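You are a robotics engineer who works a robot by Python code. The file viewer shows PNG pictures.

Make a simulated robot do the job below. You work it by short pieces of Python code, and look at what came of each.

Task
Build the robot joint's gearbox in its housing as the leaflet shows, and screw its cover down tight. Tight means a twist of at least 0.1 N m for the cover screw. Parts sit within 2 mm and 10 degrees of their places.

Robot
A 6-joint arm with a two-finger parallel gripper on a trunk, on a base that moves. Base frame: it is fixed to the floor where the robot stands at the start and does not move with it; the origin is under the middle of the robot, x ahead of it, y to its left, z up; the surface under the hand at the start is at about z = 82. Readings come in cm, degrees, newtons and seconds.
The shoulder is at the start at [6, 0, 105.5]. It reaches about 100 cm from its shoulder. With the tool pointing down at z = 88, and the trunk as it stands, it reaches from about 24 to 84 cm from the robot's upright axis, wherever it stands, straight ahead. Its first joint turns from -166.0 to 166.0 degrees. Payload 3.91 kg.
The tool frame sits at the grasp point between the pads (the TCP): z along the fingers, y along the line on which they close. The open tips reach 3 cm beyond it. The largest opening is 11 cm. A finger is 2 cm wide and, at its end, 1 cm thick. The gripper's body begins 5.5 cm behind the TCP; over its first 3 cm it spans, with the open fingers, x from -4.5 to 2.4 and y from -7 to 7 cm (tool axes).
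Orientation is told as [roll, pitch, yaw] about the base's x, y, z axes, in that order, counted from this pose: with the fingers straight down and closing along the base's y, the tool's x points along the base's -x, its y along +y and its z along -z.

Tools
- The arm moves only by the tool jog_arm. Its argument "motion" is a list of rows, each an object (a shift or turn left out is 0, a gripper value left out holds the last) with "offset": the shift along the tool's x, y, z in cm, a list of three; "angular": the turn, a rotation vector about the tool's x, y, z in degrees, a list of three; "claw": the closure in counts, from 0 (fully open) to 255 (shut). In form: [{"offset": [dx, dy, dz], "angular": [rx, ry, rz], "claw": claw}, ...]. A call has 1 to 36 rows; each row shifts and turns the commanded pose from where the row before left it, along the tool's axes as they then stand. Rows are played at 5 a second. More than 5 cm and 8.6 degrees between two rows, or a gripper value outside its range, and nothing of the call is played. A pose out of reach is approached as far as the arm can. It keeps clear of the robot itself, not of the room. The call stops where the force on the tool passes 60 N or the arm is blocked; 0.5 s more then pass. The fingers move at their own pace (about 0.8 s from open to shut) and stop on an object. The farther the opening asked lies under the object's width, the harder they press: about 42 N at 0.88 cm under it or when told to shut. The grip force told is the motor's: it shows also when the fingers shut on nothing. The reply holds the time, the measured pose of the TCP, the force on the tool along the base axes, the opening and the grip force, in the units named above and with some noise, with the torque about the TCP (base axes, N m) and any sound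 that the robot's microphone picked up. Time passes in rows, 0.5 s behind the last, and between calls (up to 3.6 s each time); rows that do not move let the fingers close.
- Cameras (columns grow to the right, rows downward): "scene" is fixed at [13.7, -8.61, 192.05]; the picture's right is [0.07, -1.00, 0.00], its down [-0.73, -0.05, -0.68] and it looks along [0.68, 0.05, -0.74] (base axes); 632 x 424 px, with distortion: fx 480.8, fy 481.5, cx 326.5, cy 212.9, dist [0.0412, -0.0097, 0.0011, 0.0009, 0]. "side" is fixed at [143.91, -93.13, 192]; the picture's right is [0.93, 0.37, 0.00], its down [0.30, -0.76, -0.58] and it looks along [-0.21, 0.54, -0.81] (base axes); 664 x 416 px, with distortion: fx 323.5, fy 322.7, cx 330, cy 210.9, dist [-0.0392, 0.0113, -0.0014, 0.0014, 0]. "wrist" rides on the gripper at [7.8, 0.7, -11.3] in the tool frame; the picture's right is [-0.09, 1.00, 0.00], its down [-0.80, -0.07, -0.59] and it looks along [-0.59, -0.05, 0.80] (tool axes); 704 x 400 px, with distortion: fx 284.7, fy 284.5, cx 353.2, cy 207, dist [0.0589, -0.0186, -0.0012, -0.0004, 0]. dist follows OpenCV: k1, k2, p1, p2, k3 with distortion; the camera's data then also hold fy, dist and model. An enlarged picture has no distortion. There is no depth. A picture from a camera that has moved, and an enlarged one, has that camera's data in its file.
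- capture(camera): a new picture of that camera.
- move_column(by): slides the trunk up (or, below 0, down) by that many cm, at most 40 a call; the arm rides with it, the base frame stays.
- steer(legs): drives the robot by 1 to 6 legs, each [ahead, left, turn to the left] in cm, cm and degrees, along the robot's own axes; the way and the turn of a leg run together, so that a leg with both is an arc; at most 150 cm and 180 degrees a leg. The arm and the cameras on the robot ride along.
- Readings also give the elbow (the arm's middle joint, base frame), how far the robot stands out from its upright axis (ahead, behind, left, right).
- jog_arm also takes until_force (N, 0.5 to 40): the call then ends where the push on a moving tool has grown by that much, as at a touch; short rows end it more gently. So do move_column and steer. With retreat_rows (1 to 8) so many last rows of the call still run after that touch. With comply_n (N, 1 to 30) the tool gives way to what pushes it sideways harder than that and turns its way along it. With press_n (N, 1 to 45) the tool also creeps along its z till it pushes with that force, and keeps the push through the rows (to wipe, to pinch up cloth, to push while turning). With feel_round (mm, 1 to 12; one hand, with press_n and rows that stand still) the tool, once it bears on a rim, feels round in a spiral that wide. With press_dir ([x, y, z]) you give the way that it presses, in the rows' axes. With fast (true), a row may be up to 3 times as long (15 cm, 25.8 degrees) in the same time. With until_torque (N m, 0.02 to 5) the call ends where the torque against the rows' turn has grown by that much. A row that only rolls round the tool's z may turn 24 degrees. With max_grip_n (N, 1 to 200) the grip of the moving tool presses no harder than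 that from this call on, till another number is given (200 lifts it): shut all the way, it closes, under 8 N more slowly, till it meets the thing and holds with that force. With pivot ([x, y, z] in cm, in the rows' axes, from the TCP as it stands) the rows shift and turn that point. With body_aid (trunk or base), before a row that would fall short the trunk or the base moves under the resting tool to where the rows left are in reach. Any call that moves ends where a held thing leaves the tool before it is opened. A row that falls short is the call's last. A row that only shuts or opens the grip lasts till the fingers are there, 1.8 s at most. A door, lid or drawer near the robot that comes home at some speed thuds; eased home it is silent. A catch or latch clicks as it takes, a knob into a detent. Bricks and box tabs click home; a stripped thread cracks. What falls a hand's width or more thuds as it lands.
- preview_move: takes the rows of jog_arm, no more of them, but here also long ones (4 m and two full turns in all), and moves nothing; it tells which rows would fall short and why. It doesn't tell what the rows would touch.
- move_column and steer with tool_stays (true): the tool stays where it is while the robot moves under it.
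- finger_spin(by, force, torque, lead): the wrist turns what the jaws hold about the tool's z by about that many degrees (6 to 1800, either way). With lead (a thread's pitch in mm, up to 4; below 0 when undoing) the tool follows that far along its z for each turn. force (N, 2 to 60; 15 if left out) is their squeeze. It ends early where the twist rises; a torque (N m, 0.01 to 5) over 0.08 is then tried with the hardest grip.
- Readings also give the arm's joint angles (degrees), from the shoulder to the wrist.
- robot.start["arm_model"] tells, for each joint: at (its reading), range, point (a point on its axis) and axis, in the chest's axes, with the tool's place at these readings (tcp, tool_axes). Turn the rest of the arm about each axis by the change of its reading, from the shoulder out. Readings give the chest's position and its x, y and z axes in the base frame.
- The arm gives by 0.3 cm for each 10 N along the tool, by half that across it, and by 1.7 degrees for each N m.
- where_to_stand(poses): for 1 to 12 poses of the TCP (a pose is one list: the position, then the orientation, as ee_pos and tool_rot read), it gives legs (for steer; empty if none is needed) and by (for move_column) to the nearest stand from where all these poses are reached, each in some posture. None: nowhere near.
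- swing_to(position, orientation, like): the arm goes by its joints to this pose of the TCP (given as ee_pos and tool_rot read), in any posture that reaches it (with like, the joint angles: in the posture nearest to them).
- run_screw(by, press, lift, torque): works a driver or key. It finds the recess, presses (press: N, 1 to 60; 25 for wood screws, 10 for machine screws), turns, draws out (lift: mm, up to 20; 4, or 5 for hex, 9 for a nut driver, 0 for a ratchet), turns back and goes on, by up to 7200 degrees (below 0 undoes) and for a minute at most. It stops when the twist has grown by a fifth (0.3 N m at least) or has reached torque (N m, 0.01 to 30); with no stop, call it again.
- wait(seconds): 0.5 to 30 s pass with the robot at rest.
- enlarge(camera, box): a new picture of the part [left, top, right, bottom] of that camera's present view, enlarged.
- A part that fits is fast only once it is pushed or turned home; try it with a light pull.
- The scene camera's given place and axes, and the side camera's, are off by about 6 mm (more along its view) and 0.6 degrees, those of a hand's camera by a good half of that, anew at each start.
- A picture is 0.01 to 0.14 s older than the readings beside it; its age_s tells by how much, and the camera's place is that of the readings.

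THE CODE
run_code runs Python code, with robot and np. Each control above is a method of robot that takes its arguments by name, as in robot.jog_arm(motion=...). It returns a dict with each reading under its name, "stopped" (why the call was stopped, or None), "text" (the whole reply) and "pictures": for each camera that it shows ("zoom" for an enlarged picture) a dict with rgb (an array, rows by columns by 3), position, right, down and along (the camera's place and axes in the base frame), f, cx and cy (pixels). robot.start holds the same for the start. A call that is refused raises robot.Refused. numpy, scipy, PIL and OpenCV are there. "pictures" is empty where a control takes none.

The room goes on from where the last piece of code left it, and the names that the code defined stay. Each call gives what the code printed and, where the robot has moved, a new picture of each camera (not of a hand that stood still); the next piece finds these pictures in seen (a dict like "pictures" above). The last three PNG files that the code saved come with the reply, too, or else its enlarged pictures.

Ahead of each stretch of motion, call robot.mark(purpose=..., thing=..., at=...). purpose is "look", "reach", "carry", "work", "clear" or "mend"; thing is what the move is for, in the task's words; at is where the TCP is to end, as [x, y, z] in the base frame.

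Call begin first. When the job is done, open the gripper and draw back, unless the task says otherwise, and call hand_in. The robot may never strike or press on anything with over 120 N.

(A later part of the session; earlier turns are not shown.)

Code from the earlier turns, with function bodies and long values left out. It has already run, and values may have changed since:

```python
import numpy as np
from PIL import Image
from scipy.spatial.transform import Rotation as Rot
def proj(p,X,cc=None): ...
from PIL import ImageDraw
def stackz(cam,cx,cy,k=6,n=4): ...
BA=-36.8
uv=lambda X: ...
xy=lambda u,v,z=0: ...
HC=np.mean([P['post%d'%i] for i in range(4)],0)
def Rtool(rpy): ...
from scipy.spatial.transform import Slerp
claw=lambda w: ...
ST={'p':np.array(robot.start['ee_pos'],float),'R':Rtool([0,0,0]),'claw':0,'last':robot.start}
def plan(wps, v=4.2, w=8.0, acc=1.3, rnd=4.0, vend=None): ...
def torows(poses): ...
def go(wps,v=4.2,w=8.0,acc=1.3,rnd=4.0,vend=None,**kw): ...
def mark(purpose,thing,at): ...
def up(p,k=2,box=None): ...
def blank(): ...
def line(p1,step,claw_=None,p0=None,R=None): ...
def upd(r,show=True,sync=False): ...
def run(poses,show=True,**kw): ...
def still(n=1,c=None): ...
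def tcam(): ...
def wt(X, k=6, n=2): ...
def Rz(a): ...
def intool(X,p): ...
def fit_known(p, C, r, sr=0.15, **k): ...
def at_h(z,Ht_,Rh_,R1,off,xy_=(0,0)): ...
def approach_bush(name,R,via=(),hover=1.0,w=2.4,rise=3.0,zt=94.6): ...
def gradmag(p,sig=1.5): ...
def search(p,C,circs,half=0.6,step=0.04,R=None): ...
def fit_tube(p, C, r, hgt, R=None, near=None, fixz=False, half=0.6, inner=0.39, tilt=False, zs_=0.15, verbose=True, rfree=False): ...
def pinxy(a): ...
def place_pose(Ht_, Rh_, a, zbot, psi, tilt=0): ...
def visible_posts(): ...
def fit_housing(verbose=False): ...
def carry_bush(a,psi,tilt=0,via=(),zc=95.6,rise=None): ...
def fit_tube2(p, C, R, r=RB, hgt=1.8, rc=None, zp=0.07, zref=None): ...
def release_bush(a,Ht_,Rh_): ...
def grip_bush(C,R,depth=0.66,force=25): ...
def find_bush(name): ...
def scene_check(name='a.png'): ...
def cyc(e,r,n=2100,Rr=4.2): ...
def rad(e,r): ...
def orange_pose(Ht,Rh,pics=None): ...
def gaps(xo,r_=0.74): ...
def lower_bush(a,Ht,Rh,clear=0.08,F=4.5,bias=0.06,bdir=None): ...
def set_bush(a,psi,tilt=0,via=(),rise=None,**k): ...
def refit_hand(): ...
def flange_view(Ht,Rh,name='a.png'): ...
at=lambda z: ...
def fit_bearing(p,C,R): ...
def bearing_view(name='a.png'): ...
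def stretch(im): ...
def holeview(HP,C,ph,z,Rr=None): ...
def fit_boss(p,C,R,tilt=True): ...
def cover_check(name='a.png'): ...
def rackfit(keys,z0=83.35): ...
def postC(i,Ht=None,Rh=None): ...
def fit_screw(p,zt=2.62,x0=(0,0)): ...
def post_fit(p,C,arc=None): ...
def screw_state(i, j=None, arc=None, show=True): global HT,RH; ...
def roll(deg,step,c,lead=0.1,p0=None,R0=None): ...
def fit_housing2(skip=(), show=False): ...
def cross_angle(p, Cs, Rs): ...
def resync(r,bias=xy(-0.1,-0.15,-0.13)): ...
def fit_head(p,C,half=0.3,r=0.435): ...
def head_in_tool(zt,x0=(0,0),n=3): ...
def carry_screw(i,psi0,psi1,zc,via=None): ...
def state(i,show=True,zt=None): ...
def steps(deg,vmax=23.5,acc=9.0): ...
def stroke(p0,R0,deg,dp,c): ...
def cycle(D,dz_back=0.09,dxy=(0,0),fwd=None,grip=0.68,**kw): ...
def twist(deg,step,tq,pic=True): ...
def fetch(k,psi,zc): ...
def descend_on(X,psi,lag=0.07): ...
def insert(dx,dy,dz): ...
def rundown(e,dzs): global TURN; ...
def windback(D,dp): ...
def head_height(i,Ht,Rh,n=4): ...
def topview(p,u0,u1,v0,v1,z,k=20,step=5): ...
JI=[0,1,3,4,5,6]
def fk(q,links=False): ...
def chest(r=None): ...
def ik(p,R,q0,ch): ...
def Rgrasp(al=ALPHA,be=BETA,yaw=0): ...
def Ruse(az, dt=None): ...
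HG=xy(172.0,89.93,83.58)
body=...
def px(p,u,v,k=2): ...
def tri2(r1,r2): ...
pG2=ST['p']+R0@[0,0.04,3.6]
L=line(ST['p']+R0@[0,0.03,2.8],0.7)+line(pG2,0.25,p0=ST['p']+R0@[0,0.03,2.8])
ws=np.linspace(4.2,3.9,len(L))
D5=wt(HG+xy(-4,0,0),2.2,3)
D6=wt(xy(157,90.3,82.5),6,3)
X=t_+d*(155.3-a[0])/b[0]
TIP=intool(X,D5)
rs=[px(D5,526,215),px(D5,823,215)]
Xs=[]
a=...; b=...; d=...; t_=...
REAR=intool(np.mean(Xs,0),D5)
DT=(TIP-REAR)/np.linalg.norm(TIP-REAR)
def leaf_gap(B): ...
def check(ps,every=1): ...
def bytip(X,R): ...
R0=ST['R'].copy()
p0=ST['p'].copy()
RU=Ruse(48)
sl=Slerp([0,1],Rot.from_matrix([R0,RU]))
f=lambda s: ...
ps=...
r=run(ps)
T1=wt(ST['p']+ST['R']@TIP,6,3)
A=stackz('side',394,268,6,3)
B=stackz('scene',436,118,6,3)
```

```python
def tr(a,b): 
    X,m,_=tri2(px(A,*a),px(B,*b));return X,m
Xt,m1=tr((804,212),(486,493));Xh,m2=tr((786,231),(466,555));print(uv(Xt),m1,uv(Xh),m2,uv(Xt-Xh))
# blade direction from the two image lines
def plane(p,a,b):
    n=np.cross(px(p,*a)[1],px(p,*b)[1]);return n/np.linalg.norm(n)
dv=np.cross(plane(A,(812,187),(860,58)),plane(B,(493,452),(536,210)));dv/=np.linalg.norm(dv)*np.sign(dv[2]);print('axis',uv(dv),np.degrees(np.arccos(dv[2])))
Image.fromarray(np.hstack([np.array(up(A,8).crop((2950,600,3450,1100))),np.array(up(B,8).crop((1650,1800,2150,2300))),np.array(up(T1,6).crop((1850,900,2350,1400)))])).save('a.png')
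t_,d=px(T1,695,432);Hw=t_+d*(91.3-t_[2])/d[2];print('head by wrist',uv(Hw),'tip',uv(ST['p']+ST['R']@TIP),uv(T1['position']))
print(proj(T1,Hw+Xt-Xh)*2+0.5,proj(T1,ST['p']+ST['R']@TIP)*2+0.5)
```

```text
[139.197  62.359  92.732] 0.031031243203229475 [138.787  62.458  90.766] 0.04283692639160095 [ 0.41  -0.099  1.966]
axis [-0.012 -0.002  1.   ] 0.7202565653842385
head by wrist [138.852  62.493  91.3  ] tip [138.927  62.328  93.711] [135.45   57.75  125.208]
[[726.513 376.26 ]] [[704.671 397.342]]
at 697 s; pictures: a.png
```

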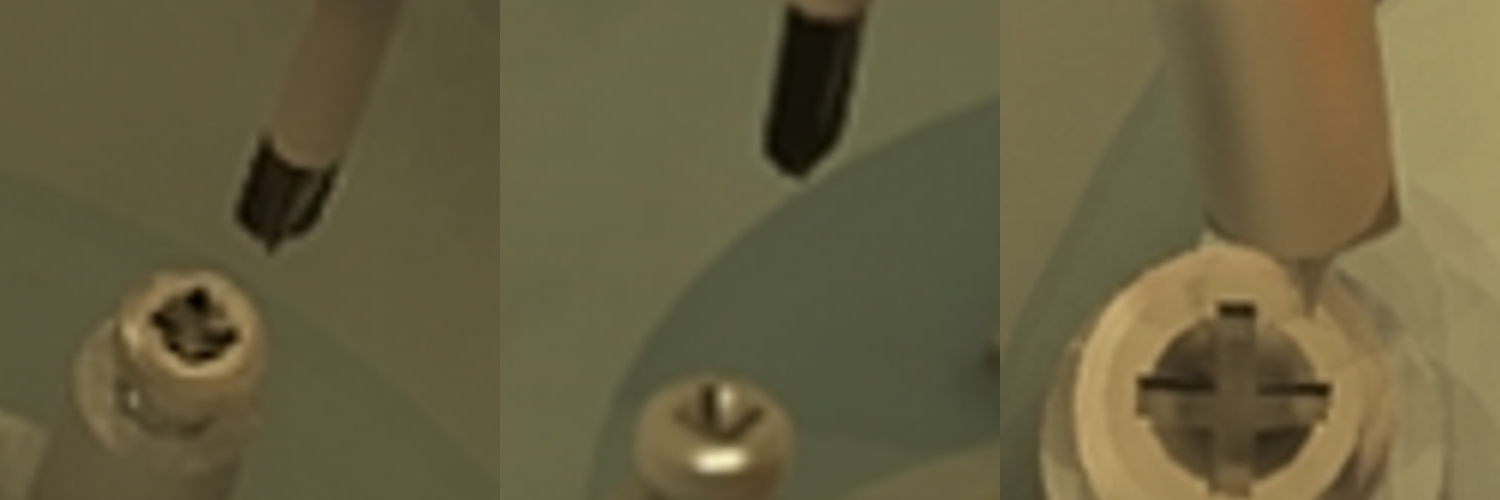

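```python
t_,d=px(T1,717.7,376);SH=t_+d*(91.3+2.42-t_[2])/d[2];print('shoulder-head',uv(SH-Hw))
SHT=intool(SH,T1);TIP=SHT+DT*0.47;print(SHT,TIP)
def bitview(i,name='a.png',show=True):
    G=wt(ST['p']+ST['R']@TIP,6,4);A=stackz('side',394,272,6,3);B=stackz('scene',438,135,6,3)
    X=postC(i,HC,Rz(BA))+[0,0,1.3];ims=[]
    for p in (A,B):
        u,v=(proj(p,X)[0]+0.5)*8;ims.append(np.array(up(p,8).crop((int(u)-230,int(v)-280,int(u)+230,int(v)+220))))
    u,v=(proj(G,ST['p']+ST['R']@SHT)[0]+0.5)*6;im=up(G,6);dr=ImageDraw.Draw(im);dr.ellipse([u-2,v-2,u+2,v+2],fill=(0,255,255))
    G['o']=(int(u)-250,int(v)-200);ims.append(np.array(im.crop((*G['o'],G['o'][0]+500,G['o'][1]+500))))
    Image.fromarray(np.hstack(ims)).save(name);return G
mark('work','cover screw',bytip(Hw-[0,0,0.3],ST['R']))
R1=Rz(-2.5)@ST['R'];tgt=bytip(Hw+[0,0,0.3],R1)
r=go([(tgt,R1,None)],v=0.7,acc=0.4)
G=bitview(1)
```

```text
shoulder-head [ 0.303 -0.106  2.42 ]
[-12.736  -0.335  13.229] [-13.099  -0.347  13.527]
t 697.9 uvz [137.478  60.91  110.29 ] psi -132.9 cmd-meas [-0.2   0.11  0.02] [-0.4   0.32 -0.4 ] F [-0.2, 0.4, -1.1] T [0.0, 0.03, -0.03] w 3.1 gf 42.5 J [-96.2, 22.2, 0.0, 110.3, -60.9, 62.6, -57.4]
at 698 s; pictures: scene, wrist, side, a.png
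```

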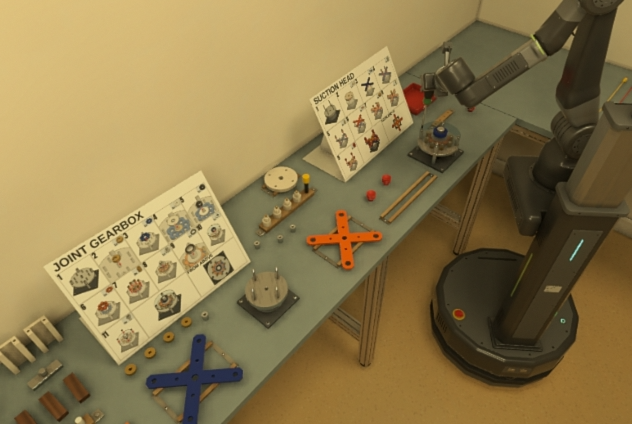

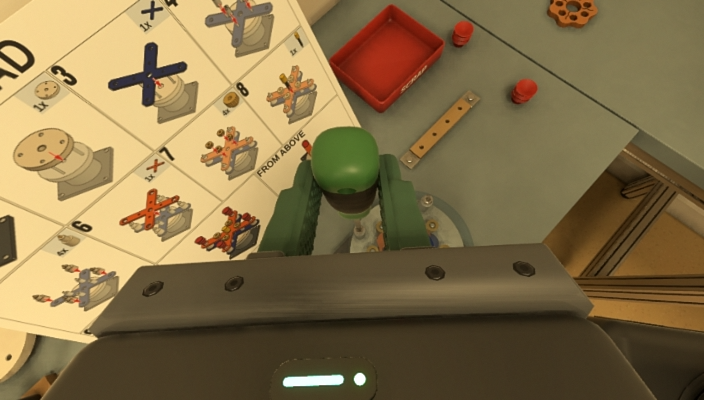

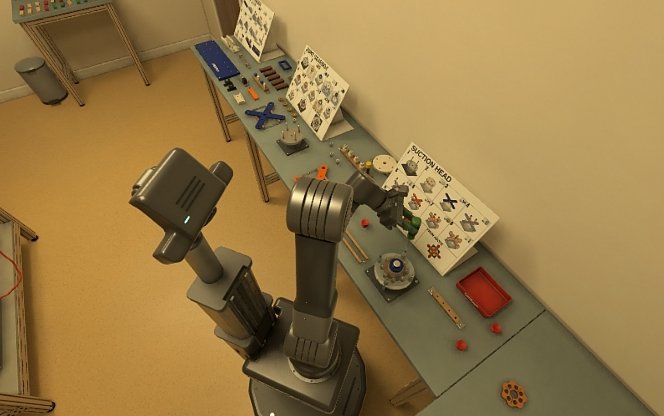

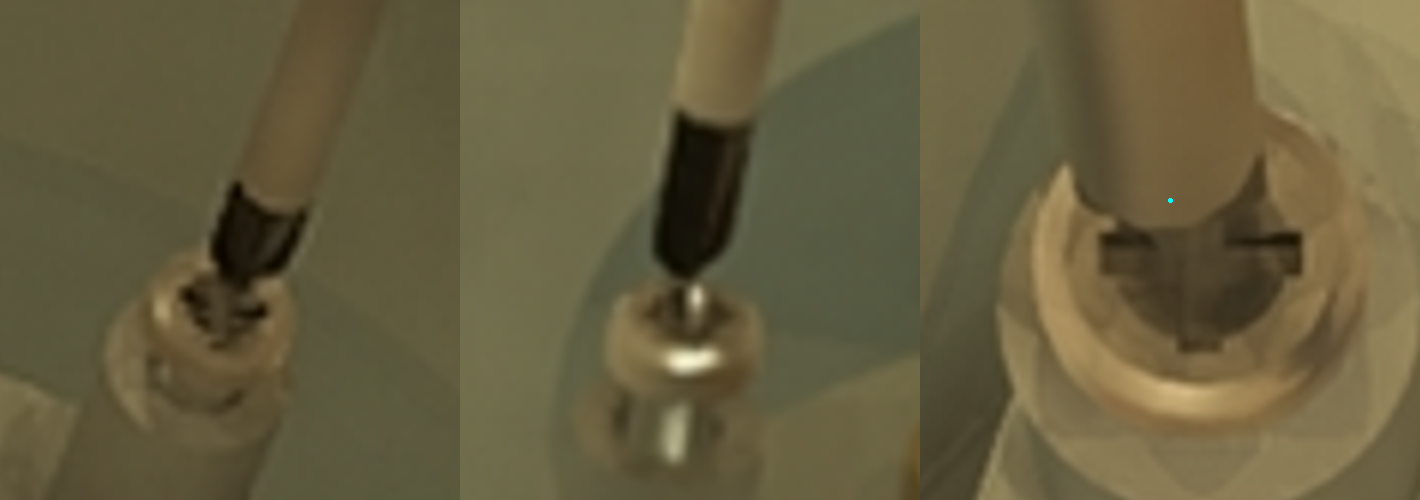

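```python
def head_from(G,u,v,dz):
    # head centre from its pixel in the bit view's right panel, with the bit's shoulder dz above it
    S=ST['p']+ST['R']@SHT;t_,d=px(G,G['o'][0]+u-920,G['o'][1]+v,6);H=t_+d*(S[2]-dz-t_[2])/d[2];print('head-bit',uv(H-S));return H,H-S
H,dd=head_from(G,1201,252,0.77)
def set_bit(dd,down,f=6):
    p0=ST['p'].copy();pa=p0+[dd[0],dd[1],-0.1]
    r=run([(pa,ST['R'],255)]+line(pa-[0,0,down-0.1],0.1,p0=pa),until_force=f);print('went',uv(ST['p']-p0));return r
r=set_bit(dd,0.95)
G=bitview(1)
```

```text
head-bit [ 0.033 -0.08  -0.77 ]
t 700.1 uvz [137.502  60.878 109.89 ] psi -132.9 cmd-meas [-0.19  0.06  0.  ] [-0.4   0.32 -0.4 ] F [-0.6, -0.3, 1.7] T [-0.04, 0.06, 0.0] w 3.1 gf 42.3 J [-96.1, 22.7, 0.0, 110.9, -61.4, 62.0, -56.4]
["stopped in row 9: the force on the tool changed by as much as was asked; the commanded pose now lies on the row's line, as far along as the tool got"]
went [ 0.033 -0.08  -0.42 ]
at 700 s; pictures: scene, wrist, side, a.png
```

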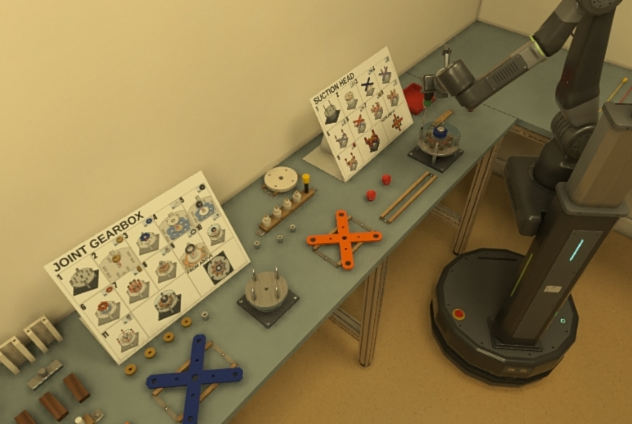

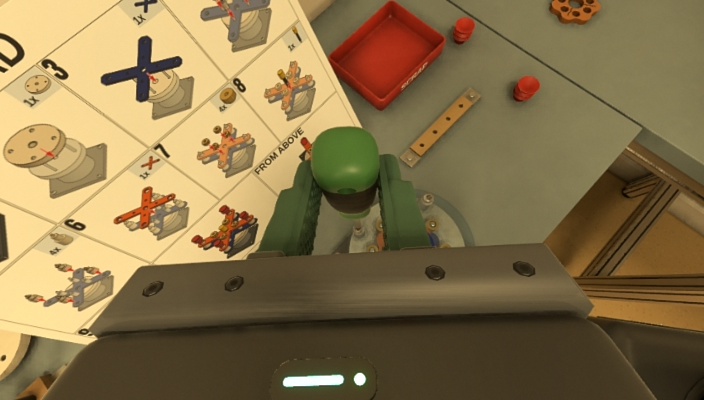

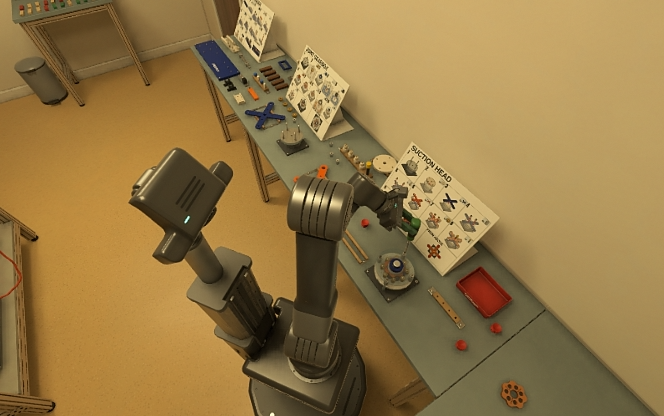

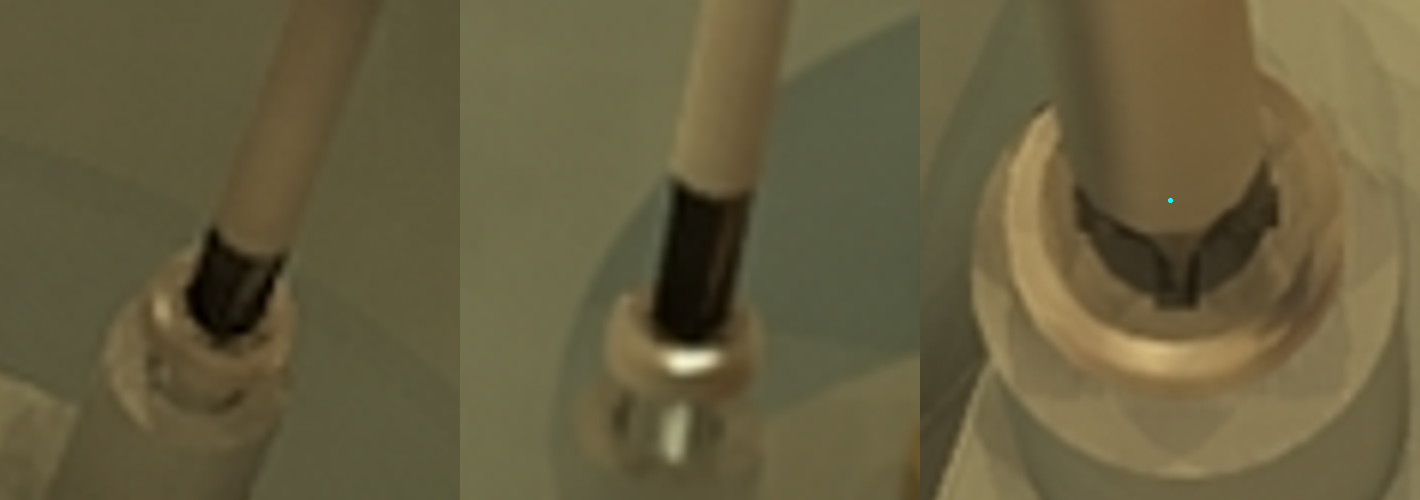

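```python
def turn_rows(deg,step):
    X=ST['p']+ST['R']@TIP;n=int(np.ceil(deg/step));return [(X-Rz(-deg*(k+1)/n)@ST['R']@TIP,Rz(-deg*(k+1)/n)@ST['R'],255) for k in range(n)]
def drive(deg,tq,step=3.0,press=12):
    R0=ST['R'].copy();X=ST['p']+R0@TIP;Rm0=Rtool(ST['last']['tool_rot']);pm0=np.array(ST['last']['ee_pos'])
    ps=still(3)+turn_rows(deg,step)
    r=robot.jog_arm(motion=torows(ps),press_n=press,press_dir=[float(x) for x in R0.T@[0,0,-1]],until_torque=tq)
    d=np.degrees(Rot.from_matrix(Rtool(r['tool_rot'])@Rm0.T).as_rotvec());print('turned',d.round(1))
    ST['R']=Rz(d[2])@R0;ST['p']=X-ST['R']@TIP;upd(r);return r,-d[2]
print(robot.preview_move(motion=torows(turn_rows(60,3)))['text'])
r,d=drive(60,0.25)
G=bitview(1)
```

```text
every row is in reach
turned [  0.    0.4 -52.7]
t 706.6 uvz [136.973  62.655 109.91 ] psi 174.4 cmd-meas [-0.21  0.12 -0.02] [-0.2   0.17 -0.4 ] F [-1.0, 0.6, 1.6] T [-0.04, 0.08, 0.0] w 3.1 gf 42.5 J [-91.8, 39.0, 0.0, 80.7, -33.8, 99.0, -40.1]
['stopped in row 22: the torque grew by the amount asked; the commanded pose is now the measured one']
at 707 s; pictures: scene, wrist, side, a.png
```

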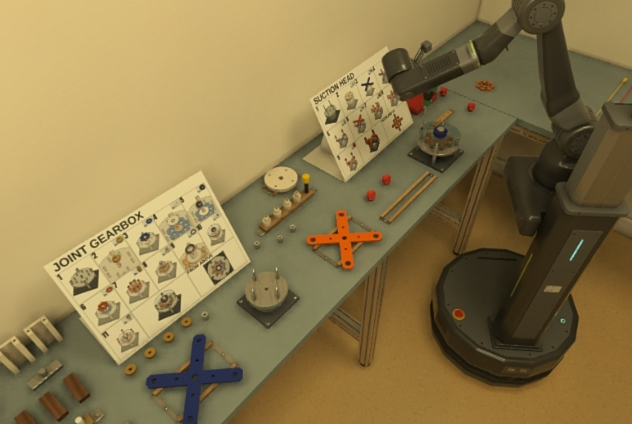

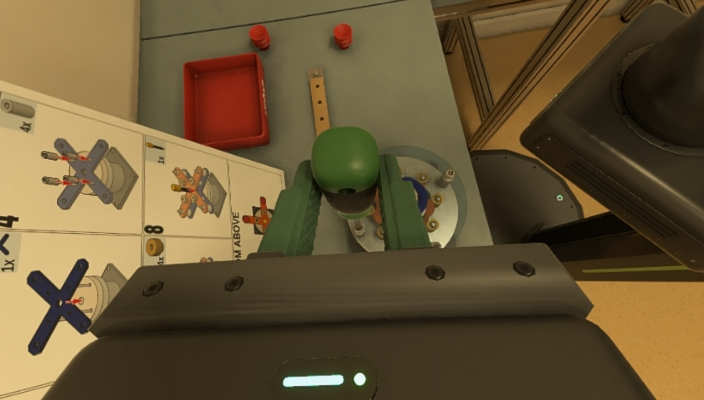

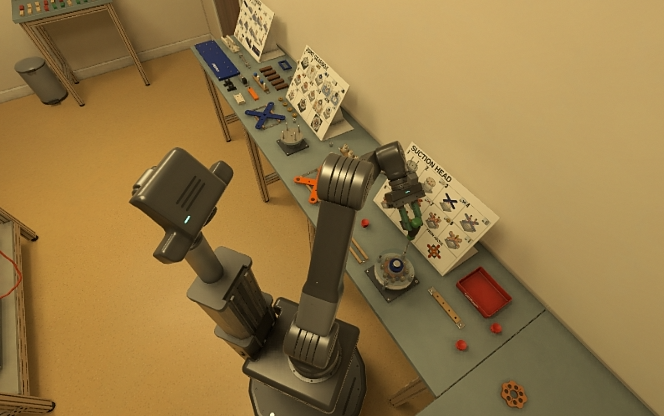

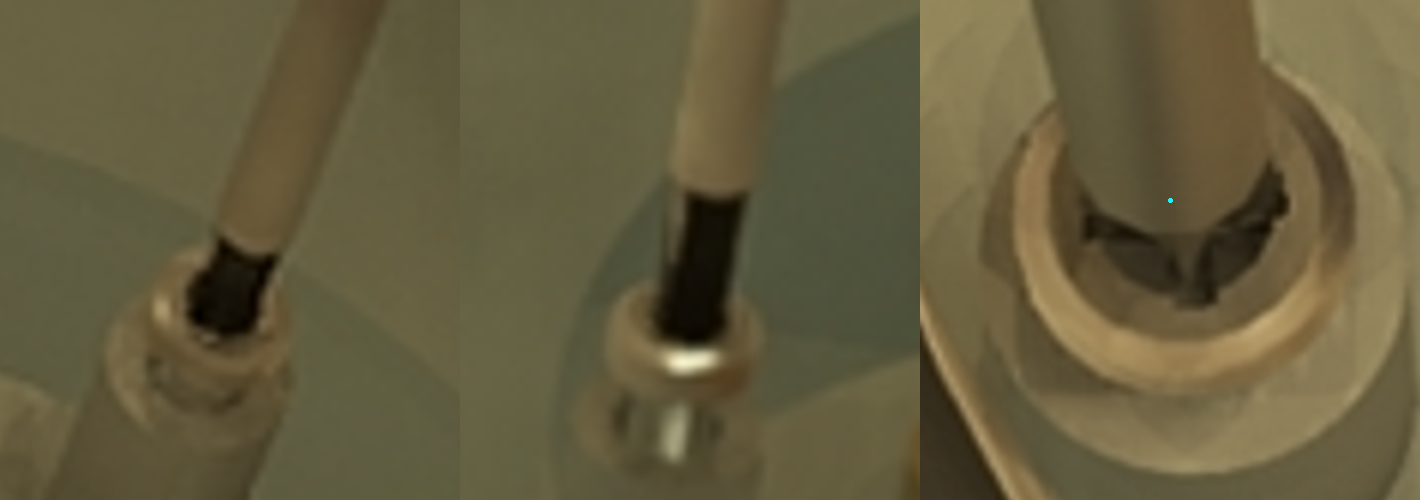

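```python
RH=Rz(BA-0.2)
Hn=ST['p']+ST['R']@TIP;Hn[2]=91.3
HT=Hn-[0,0,1.0]-RH@Rz(22.5+90)@[6.2,0,0];print(uv(HT))
def az_of(R):
    h=R@(np.array([0,0,1.])-DT[2]*DT);return np.degrees(np.arctan2(h[1],h[0]))-BA
print(az_of(ST['R']),uv(ST['R']@DT))
def next_screw(j,az,hover=0.5,lift=1.6):
    R0=ST['R'].copy();X0=ST['p']+R0@TIP;a0=az_of(R0);X1=postC(j)+[0,0,1.0+hover];da=(az-a0+180)%360-180
    Rf=lambda s:Rz(da*s)@R0
    zt=postC(j)[2]+1.0+lift
    wps=[(bytip(np.r_[X0[:2],zt],R0),R0,None),(bytip(np.r_[((X0+X1)/2)[:2],zt+0.4],Rf(0.55)),Rf(0.55),None),(bytip(np.r_[X1[:2],zt],Rf(1)),Rf(1),None),(bytip(X1,Rf(1)),Rf(1),None)]
    ps=plan(wps,v=2.6,w=7.0,acc=0.6,rnd=1.6)
    check(ps,4);pv=robot.preview_move(motion=torows(ps+[(bytip(X1,Rz(-a)@Rf(1)),Rz(-a)@Rf(1),255) for a in (20,40,58)]))['text'];print(len(ps),pv)
    return ps,pv
ps,pv=next_screw(2,75)
if pv.startswith('every'):
    mark('carry','screwdriver',ps[-1][0]-[0,0,0.9]);r=run(ps);G=bitview(2)
else: blank()
```

```text
[141.237  56.677  90.3  ]
-7.177269263245279 [ 0. -0. -1.]
0 tip [138.9  62.4  91.6] [-92.  39.  79. -33. 100. -41.] 0.0 vmax 70.1 zmin 91.6 leaf 13.1 arm-leaf 26.7
4 tip [138.4  61.   93. ] [-96.  33.  89. -40.  92. -47.] 0.0 vmax 66.3 zmin 93.0 leaf 15.1 arm-leaf 33.0
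8 tip [137.3  58.5  93.3] [-103.   22.  106.  -51.   75.  -54.] 0.0 vmax 61.7 zmin 93.3 leaf 17.3 arm-leaf 42.2
12 tip [136.1  55.6  93. ] [-106.   11.  122.  -64.   57.  -61.] 0.0 vmax 57.8 zmin 93.0 leaf 19.7 arm-leaf 49.4
16 tip [135.5  54.3  91.8] [-105.    8.  128.  -73.   48.  -61.] 0.0 vmax 55.9 zmin 91.8 leaf 20.3 arm-leaf 51.0
17 every row is in reach
t 710.5 uvz [135.278  52.183 110.33 ] psi -103.3 cmd-meas [-0.42  0.09  0.18] [-0.15  0.53 -0.5 ] F [0.6, 0.4, -0.2] T [0.04, 0.01, 0.01] w 3.1 gf 41.5 J [-104.2, 7.7, 0.0, 129.3, -74.8, 47.1, -59.9]
at 710 s; pictures: scene, wrist, side, a.png
```

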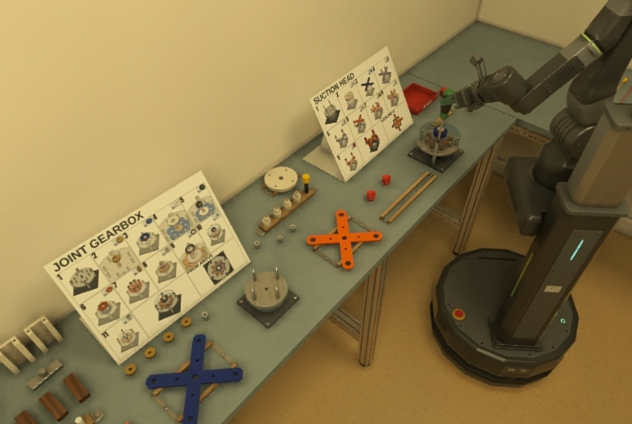

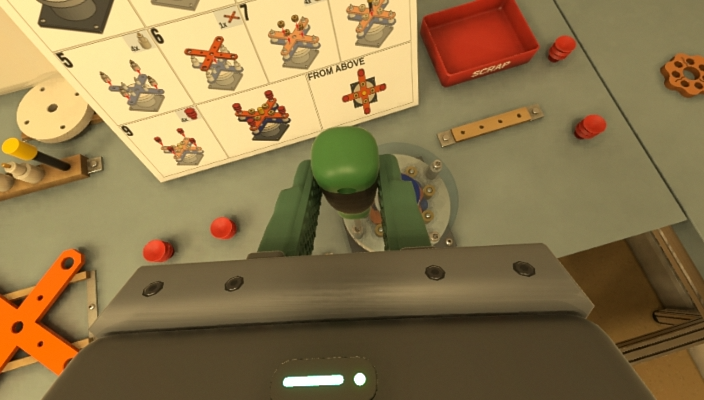

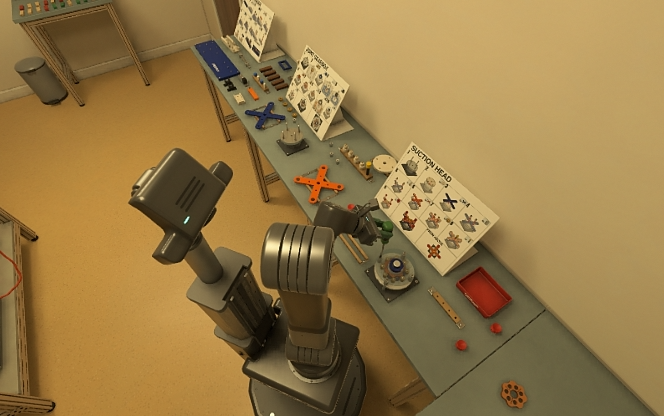

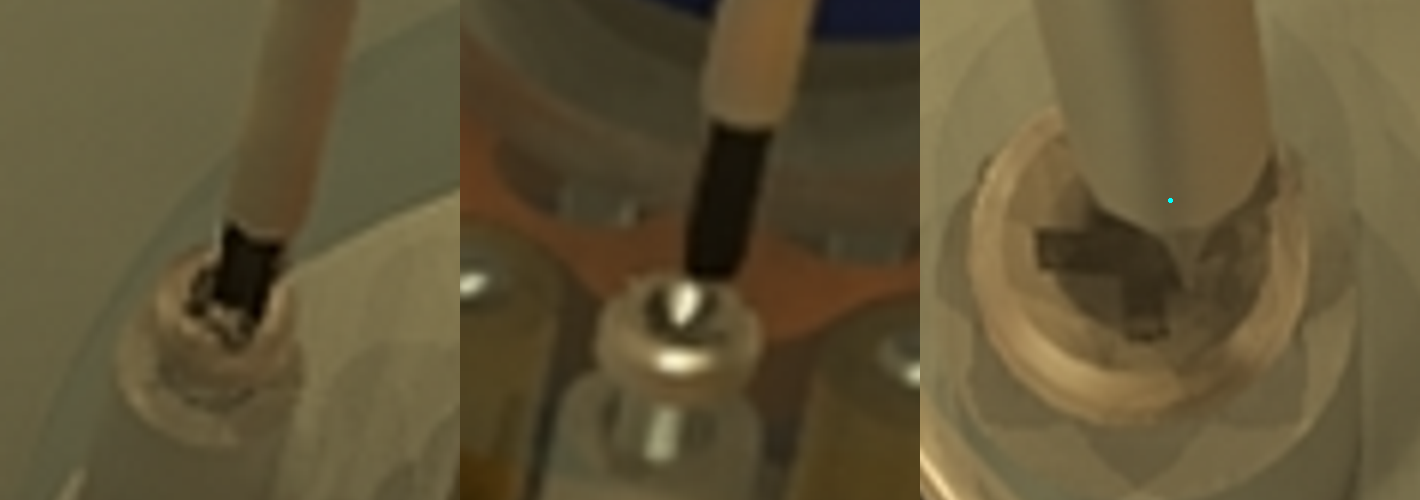

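```python
def fix_bit(G,u,v):
    global SHT,TIP
    S=ST['p']+ST['R']@SHT;t_,d=px(G,G['o'][0]+u-920,G['o'][1]+v,6);X=t_+d*(S[2]-t_[2])/d[2];dlt=ST['R'].T@(X-S);SHT=SHT+dlt;TIP=TIP+dlt
fix_bit(G,1179,200)
H,dd=head_from(G,1138,239,0.55)
mark('work','cover screw',ST['p']+dd*[1,1,0]-[0,0,0.5])
r=set_bit(dd*0.9,0.85,5)
G=bitview(2)
```

```text
head-bit [-0.146  0.017 -0.55 ]
t 712.9 uvz [134.948  52.223 109.8  ] psi -103.3 cmd-meas [-0.22  0.06  0.  ] [-0.39  0.32 -0.49] F [0.0, 1.0, 0.5] T [0.14, 0.06, 0.02] w 3.1 gf 42.5 J [-104.1, 8.4, 0.0, 130.0, -76.6, 46.6, -57.6]
["stopped in row 9: the force on the tool changed by as much as was asked; the commanded pose now lies on the row's line, as far along as the tool got"]
went [-0.131  0.015 -0.71 ]
at 713 s; pictures: scene, wrist, side, a.png
```

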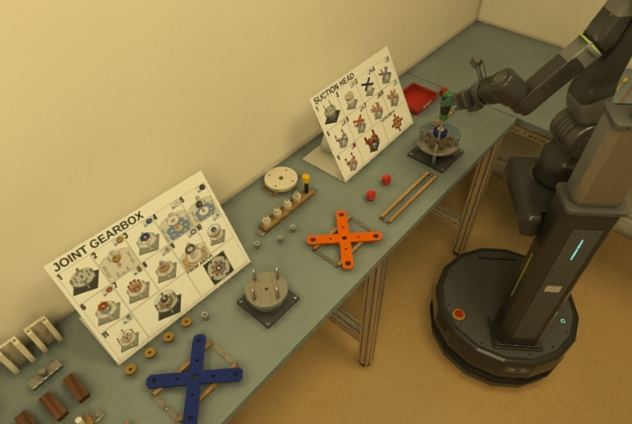

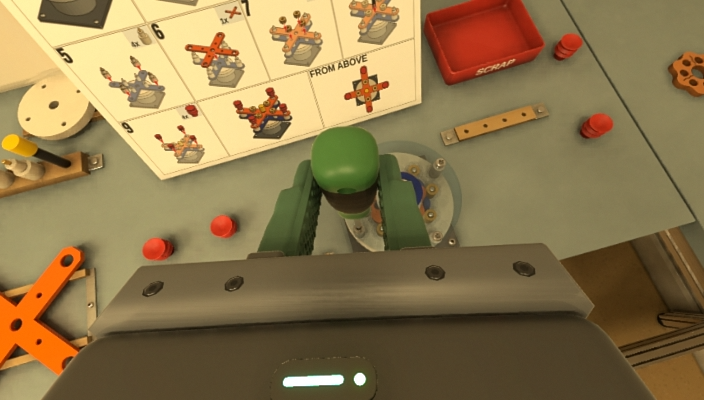

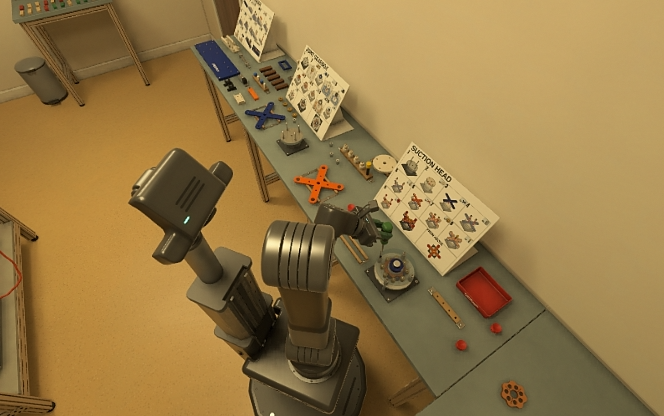

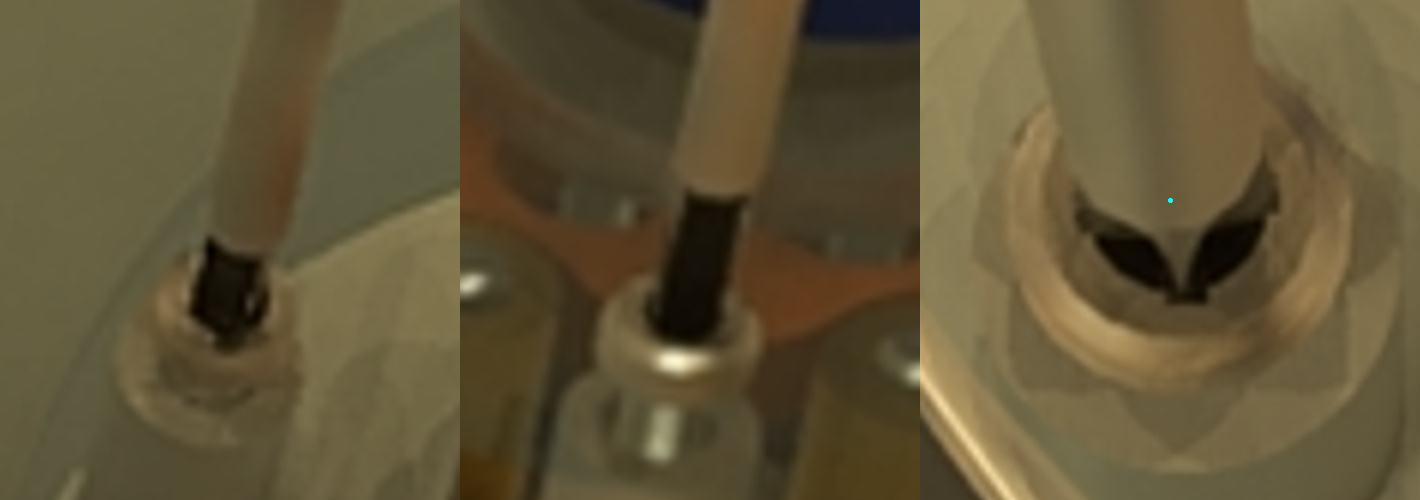

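```python
r,d=drive(72,0.25)
G=bitview(2)
```

```text
turned [  0.1   0.1 -65.8]
t 721.1 uvz [133.512  54.009 109.86 ] psi -169.2 cmd-meas [-0.25  0.1  -0.06] [-0.02  0.45 -0.49] F [-0.9, 0.2, -0.4] T [0.02, 0.08, -0.03] w 3.1 gf 42.0 J [-105.2, 30.2, 0.0, 95.9, -35.3, 92.6, -38.6]
['stopped in row 27: the torque grew by the amount asked; the commanded pose is now the measured one']
at 721 s; pictures: scene, wrist, side, a.png
```

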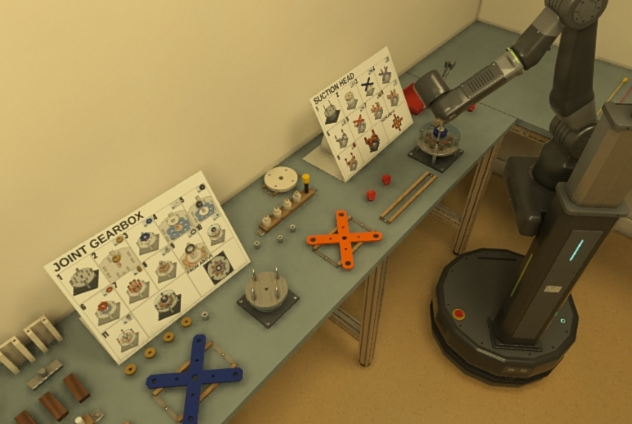

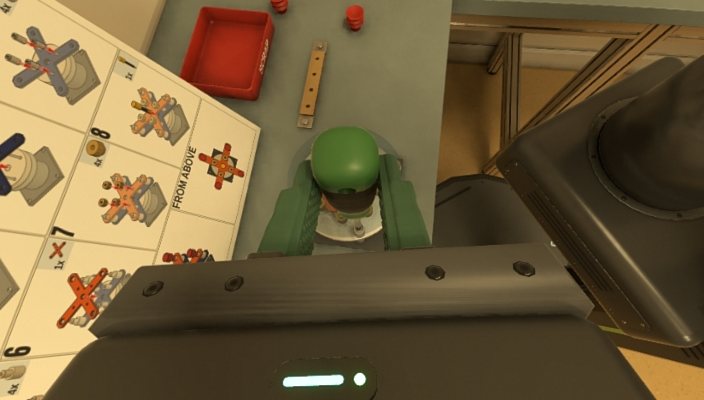

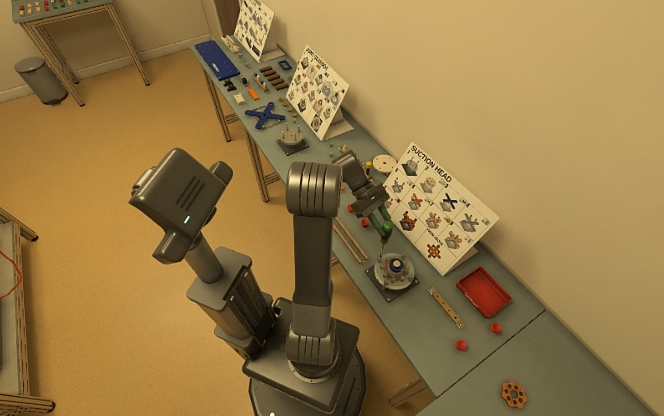

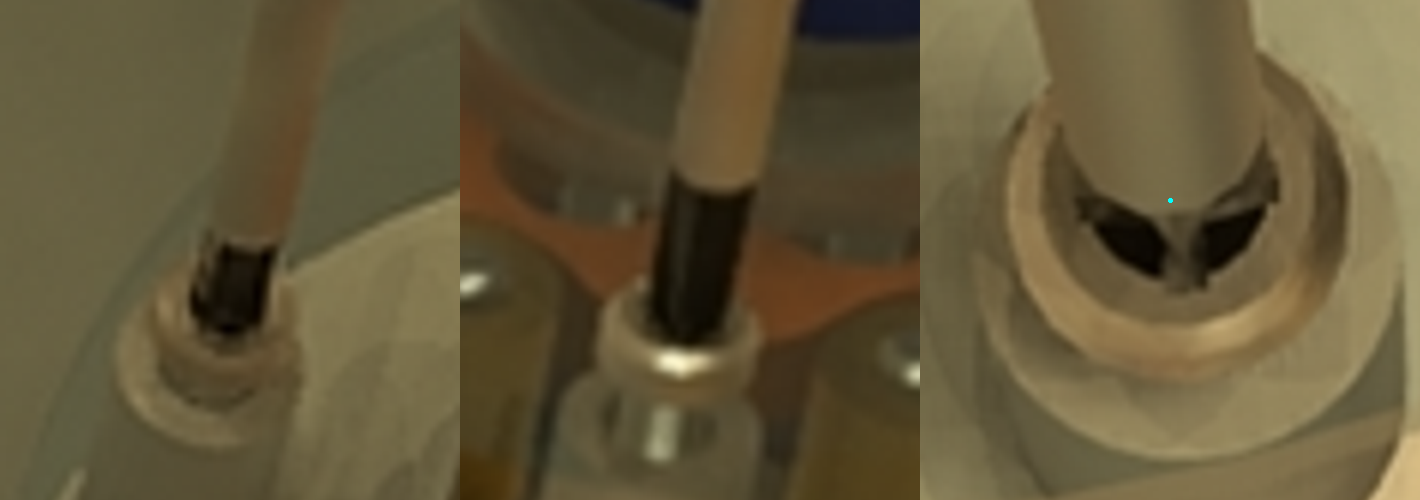

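```python
fix_bit(G,1169,186)
Hn=ST['p']+ST['R']@TIP;print(uv(Hn));zb=Hn[2]
HT=np.r_[(Hn-RH@Rz(22.5+180)@[6.2,0,0])[:2],90.25];print(uv(HT),az_of(ST['R']))
ps,pv=next_screw(3,24,hover=0.45)
X1=postC(3)+[0,0,0.8];Rl=ps[-1][1];print(robot.preview_move(motion=torows(ps+[(bytip(X1,Rz(-a)@Rl),Rz(-a)@Rl,255) for a in (20,40,55,62,70)]))['text'])
if pv.startswith('every'):
    mark('carry','screwdriver',ps[-1][0]-[0,0,0.7]);r=run(ps);G=bitview(3)
else: blank()
```

```text
[135.441  54.339  91.09 ]
[141.177  56.691  90.25 ] 9.155584220534362
0 tip [135.4  54.3  91.5] [-105.   30.   95.  -35.   93.  -39.] 0.0 vmax 59.6 zmin 91.5 leaf 20.1 arm-leaf 38.1
4 tip [140.3  52.3  93.2] [-105.   21.  107.  -40.   87.  -44.] 0.0 vmax 56.6 zmin 93.2 leaf 22.7 arm-leaf 43.2
8 tip [143.5  51.   91.7] [-105.   17.  116.  -44.   80.  -44.] 0.0 vmax 54.6 zmin 91.7 leaf 23.2 arm-leaf 45.0
9 every row is in reach
every row is in reach
t 723.4 uvz [141.605  50.235 110.39 ] psi -154.6 cmd-meas [-0.13 -0.07  0.02] [ 0.07  0.49 -0.21] F [0.2, -0.1, -0.9] T [0.02, 0.02, -0.01] w 3.1 gf 42.2 J [-104.4, 16.6, 0.0, 116.2, -44.9, 80.2, -43.5]
at 723 s; pictures: scene, wrist, side, a.png
```

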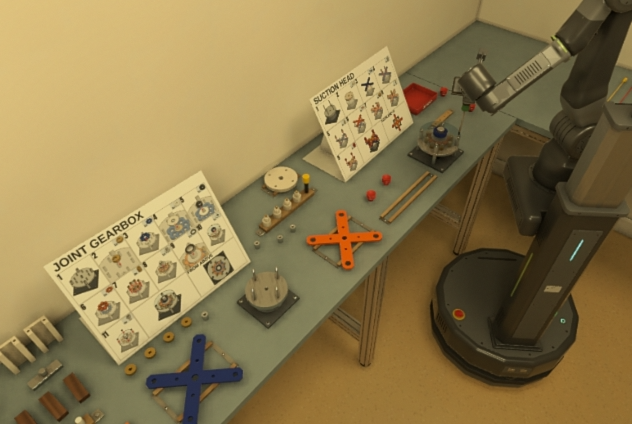

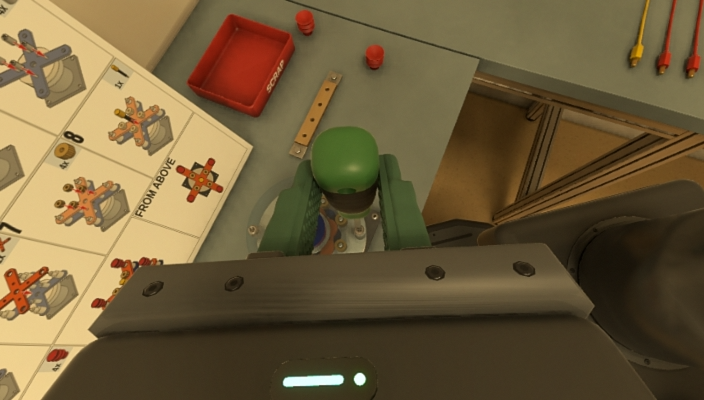

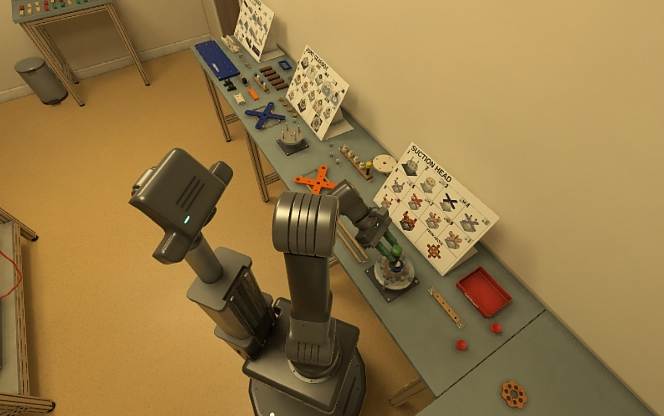

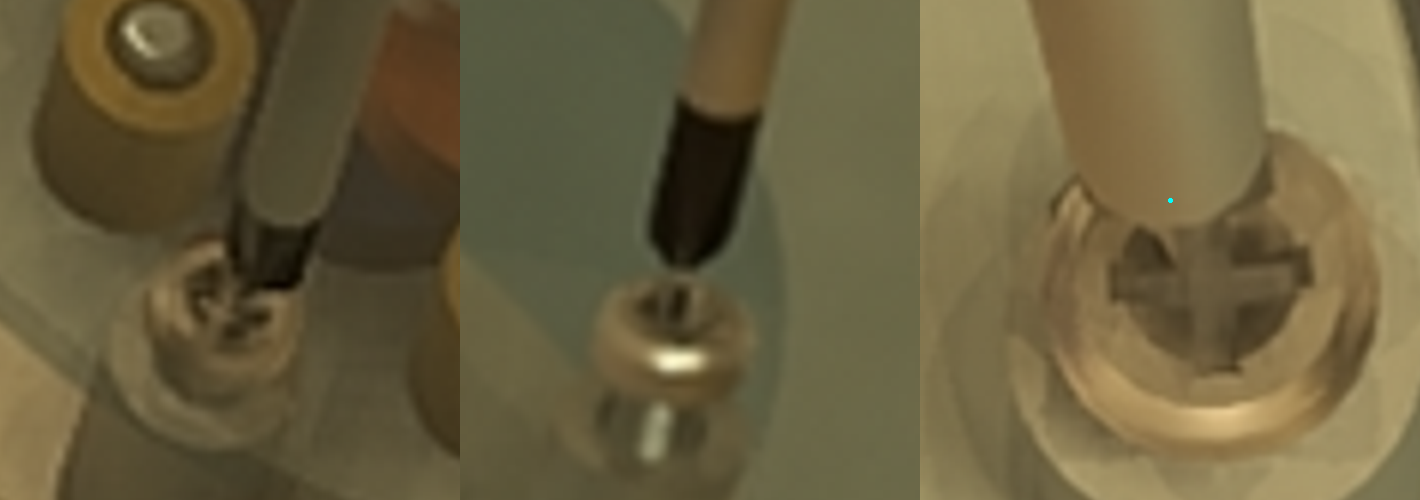

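```python
fix_bit(G,1174,200)
H,dd=head_from(G,1211,274,0.65)
mark('work','cover screw',ST['p']+dd*[1,1,0]-[0,0,0.6])
r=set_bit(dd*0.9,0.95,5)
G=bitview(3)
```

```text
head-bit [-0.075 -0.14  -0.65 ]
t 726.0 uvz [141.667  49.919 109.91 ] psi -154.5 cmd-meas [-0.25  0.12  0.  ] [-0.21  0.34 -0.32] F [1.7, 0.9, 0.8] T [0.21, -0.16, 0.04] w 3.1 gf 42.0 J [-104.7, 17.0, 0.0, 117.0, -45.1, 79.2, -42.4]
["stopped in row 10: the force on the tool changed by as much as was asked; the commanded pose now lies on the row's line, as far along as the tool got"]
went [-0.067 -0.126 -0.5  ]
at 726 s; pictures: scene, wrist, side, a.png
```

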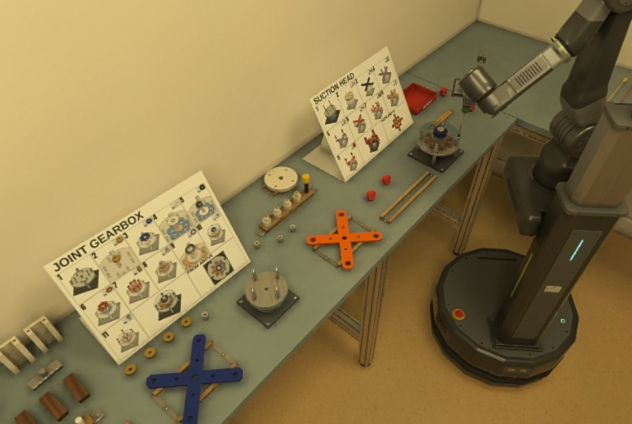

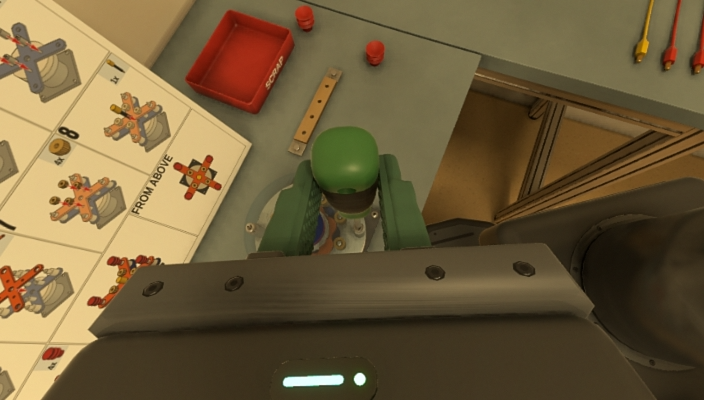

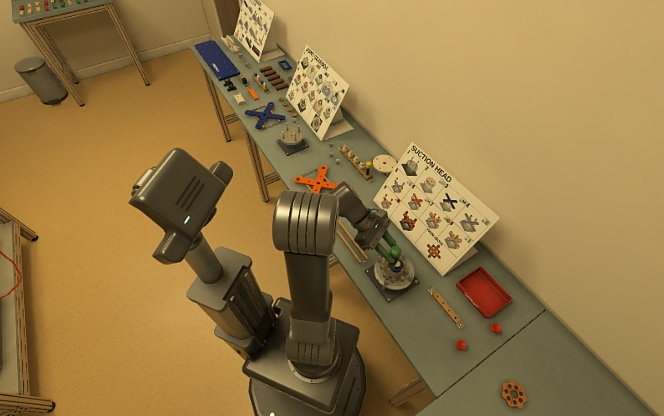

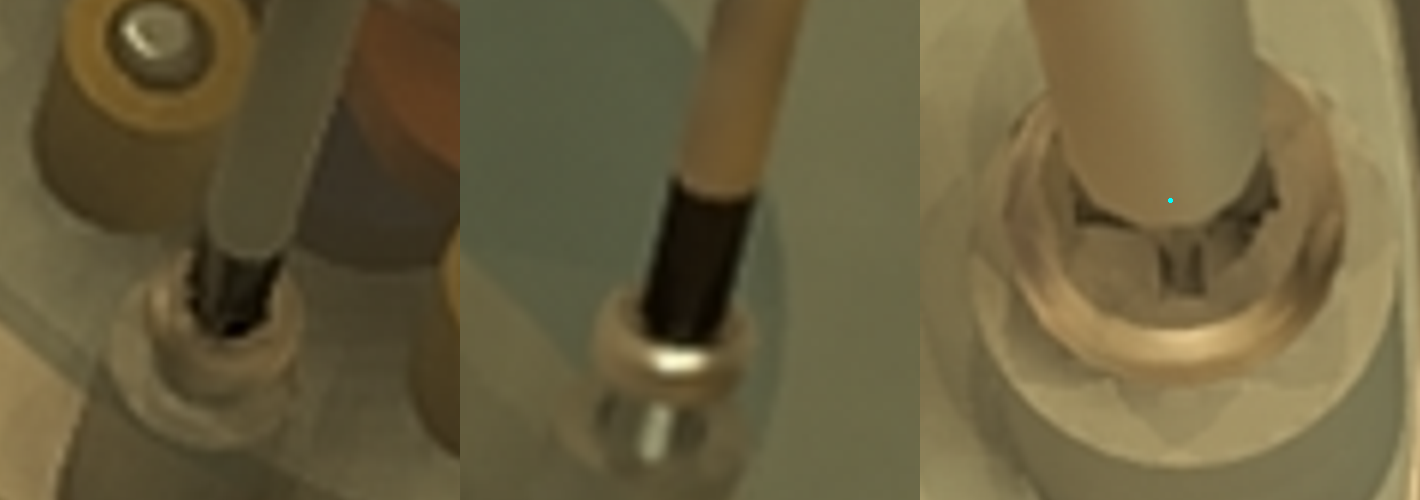

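```python
r,d=drive(66,0.25)
G=bitview(3)
```

```text
turned [  0.2   0.1 -51.4]
t 733.0 uvz [141.854  52.057 109.82 ] psi 154.1 cmd-meas [-0.27 -0.11  0.09] [-0.1   0.39 -0.32] F [0.1, 0.4, -2.3] T [0.04, 0.08, 0.07] w 3.1 gf 42.2 J [-90.5, 30.3, 0.0, 93.4, -20.5, 103.1, -23.5]
['stopped in row 21: the torque grew by the amount asked; the commanded pose is now the measured one']
at 733 s; pictures: scene, wrist, side, a.png
```

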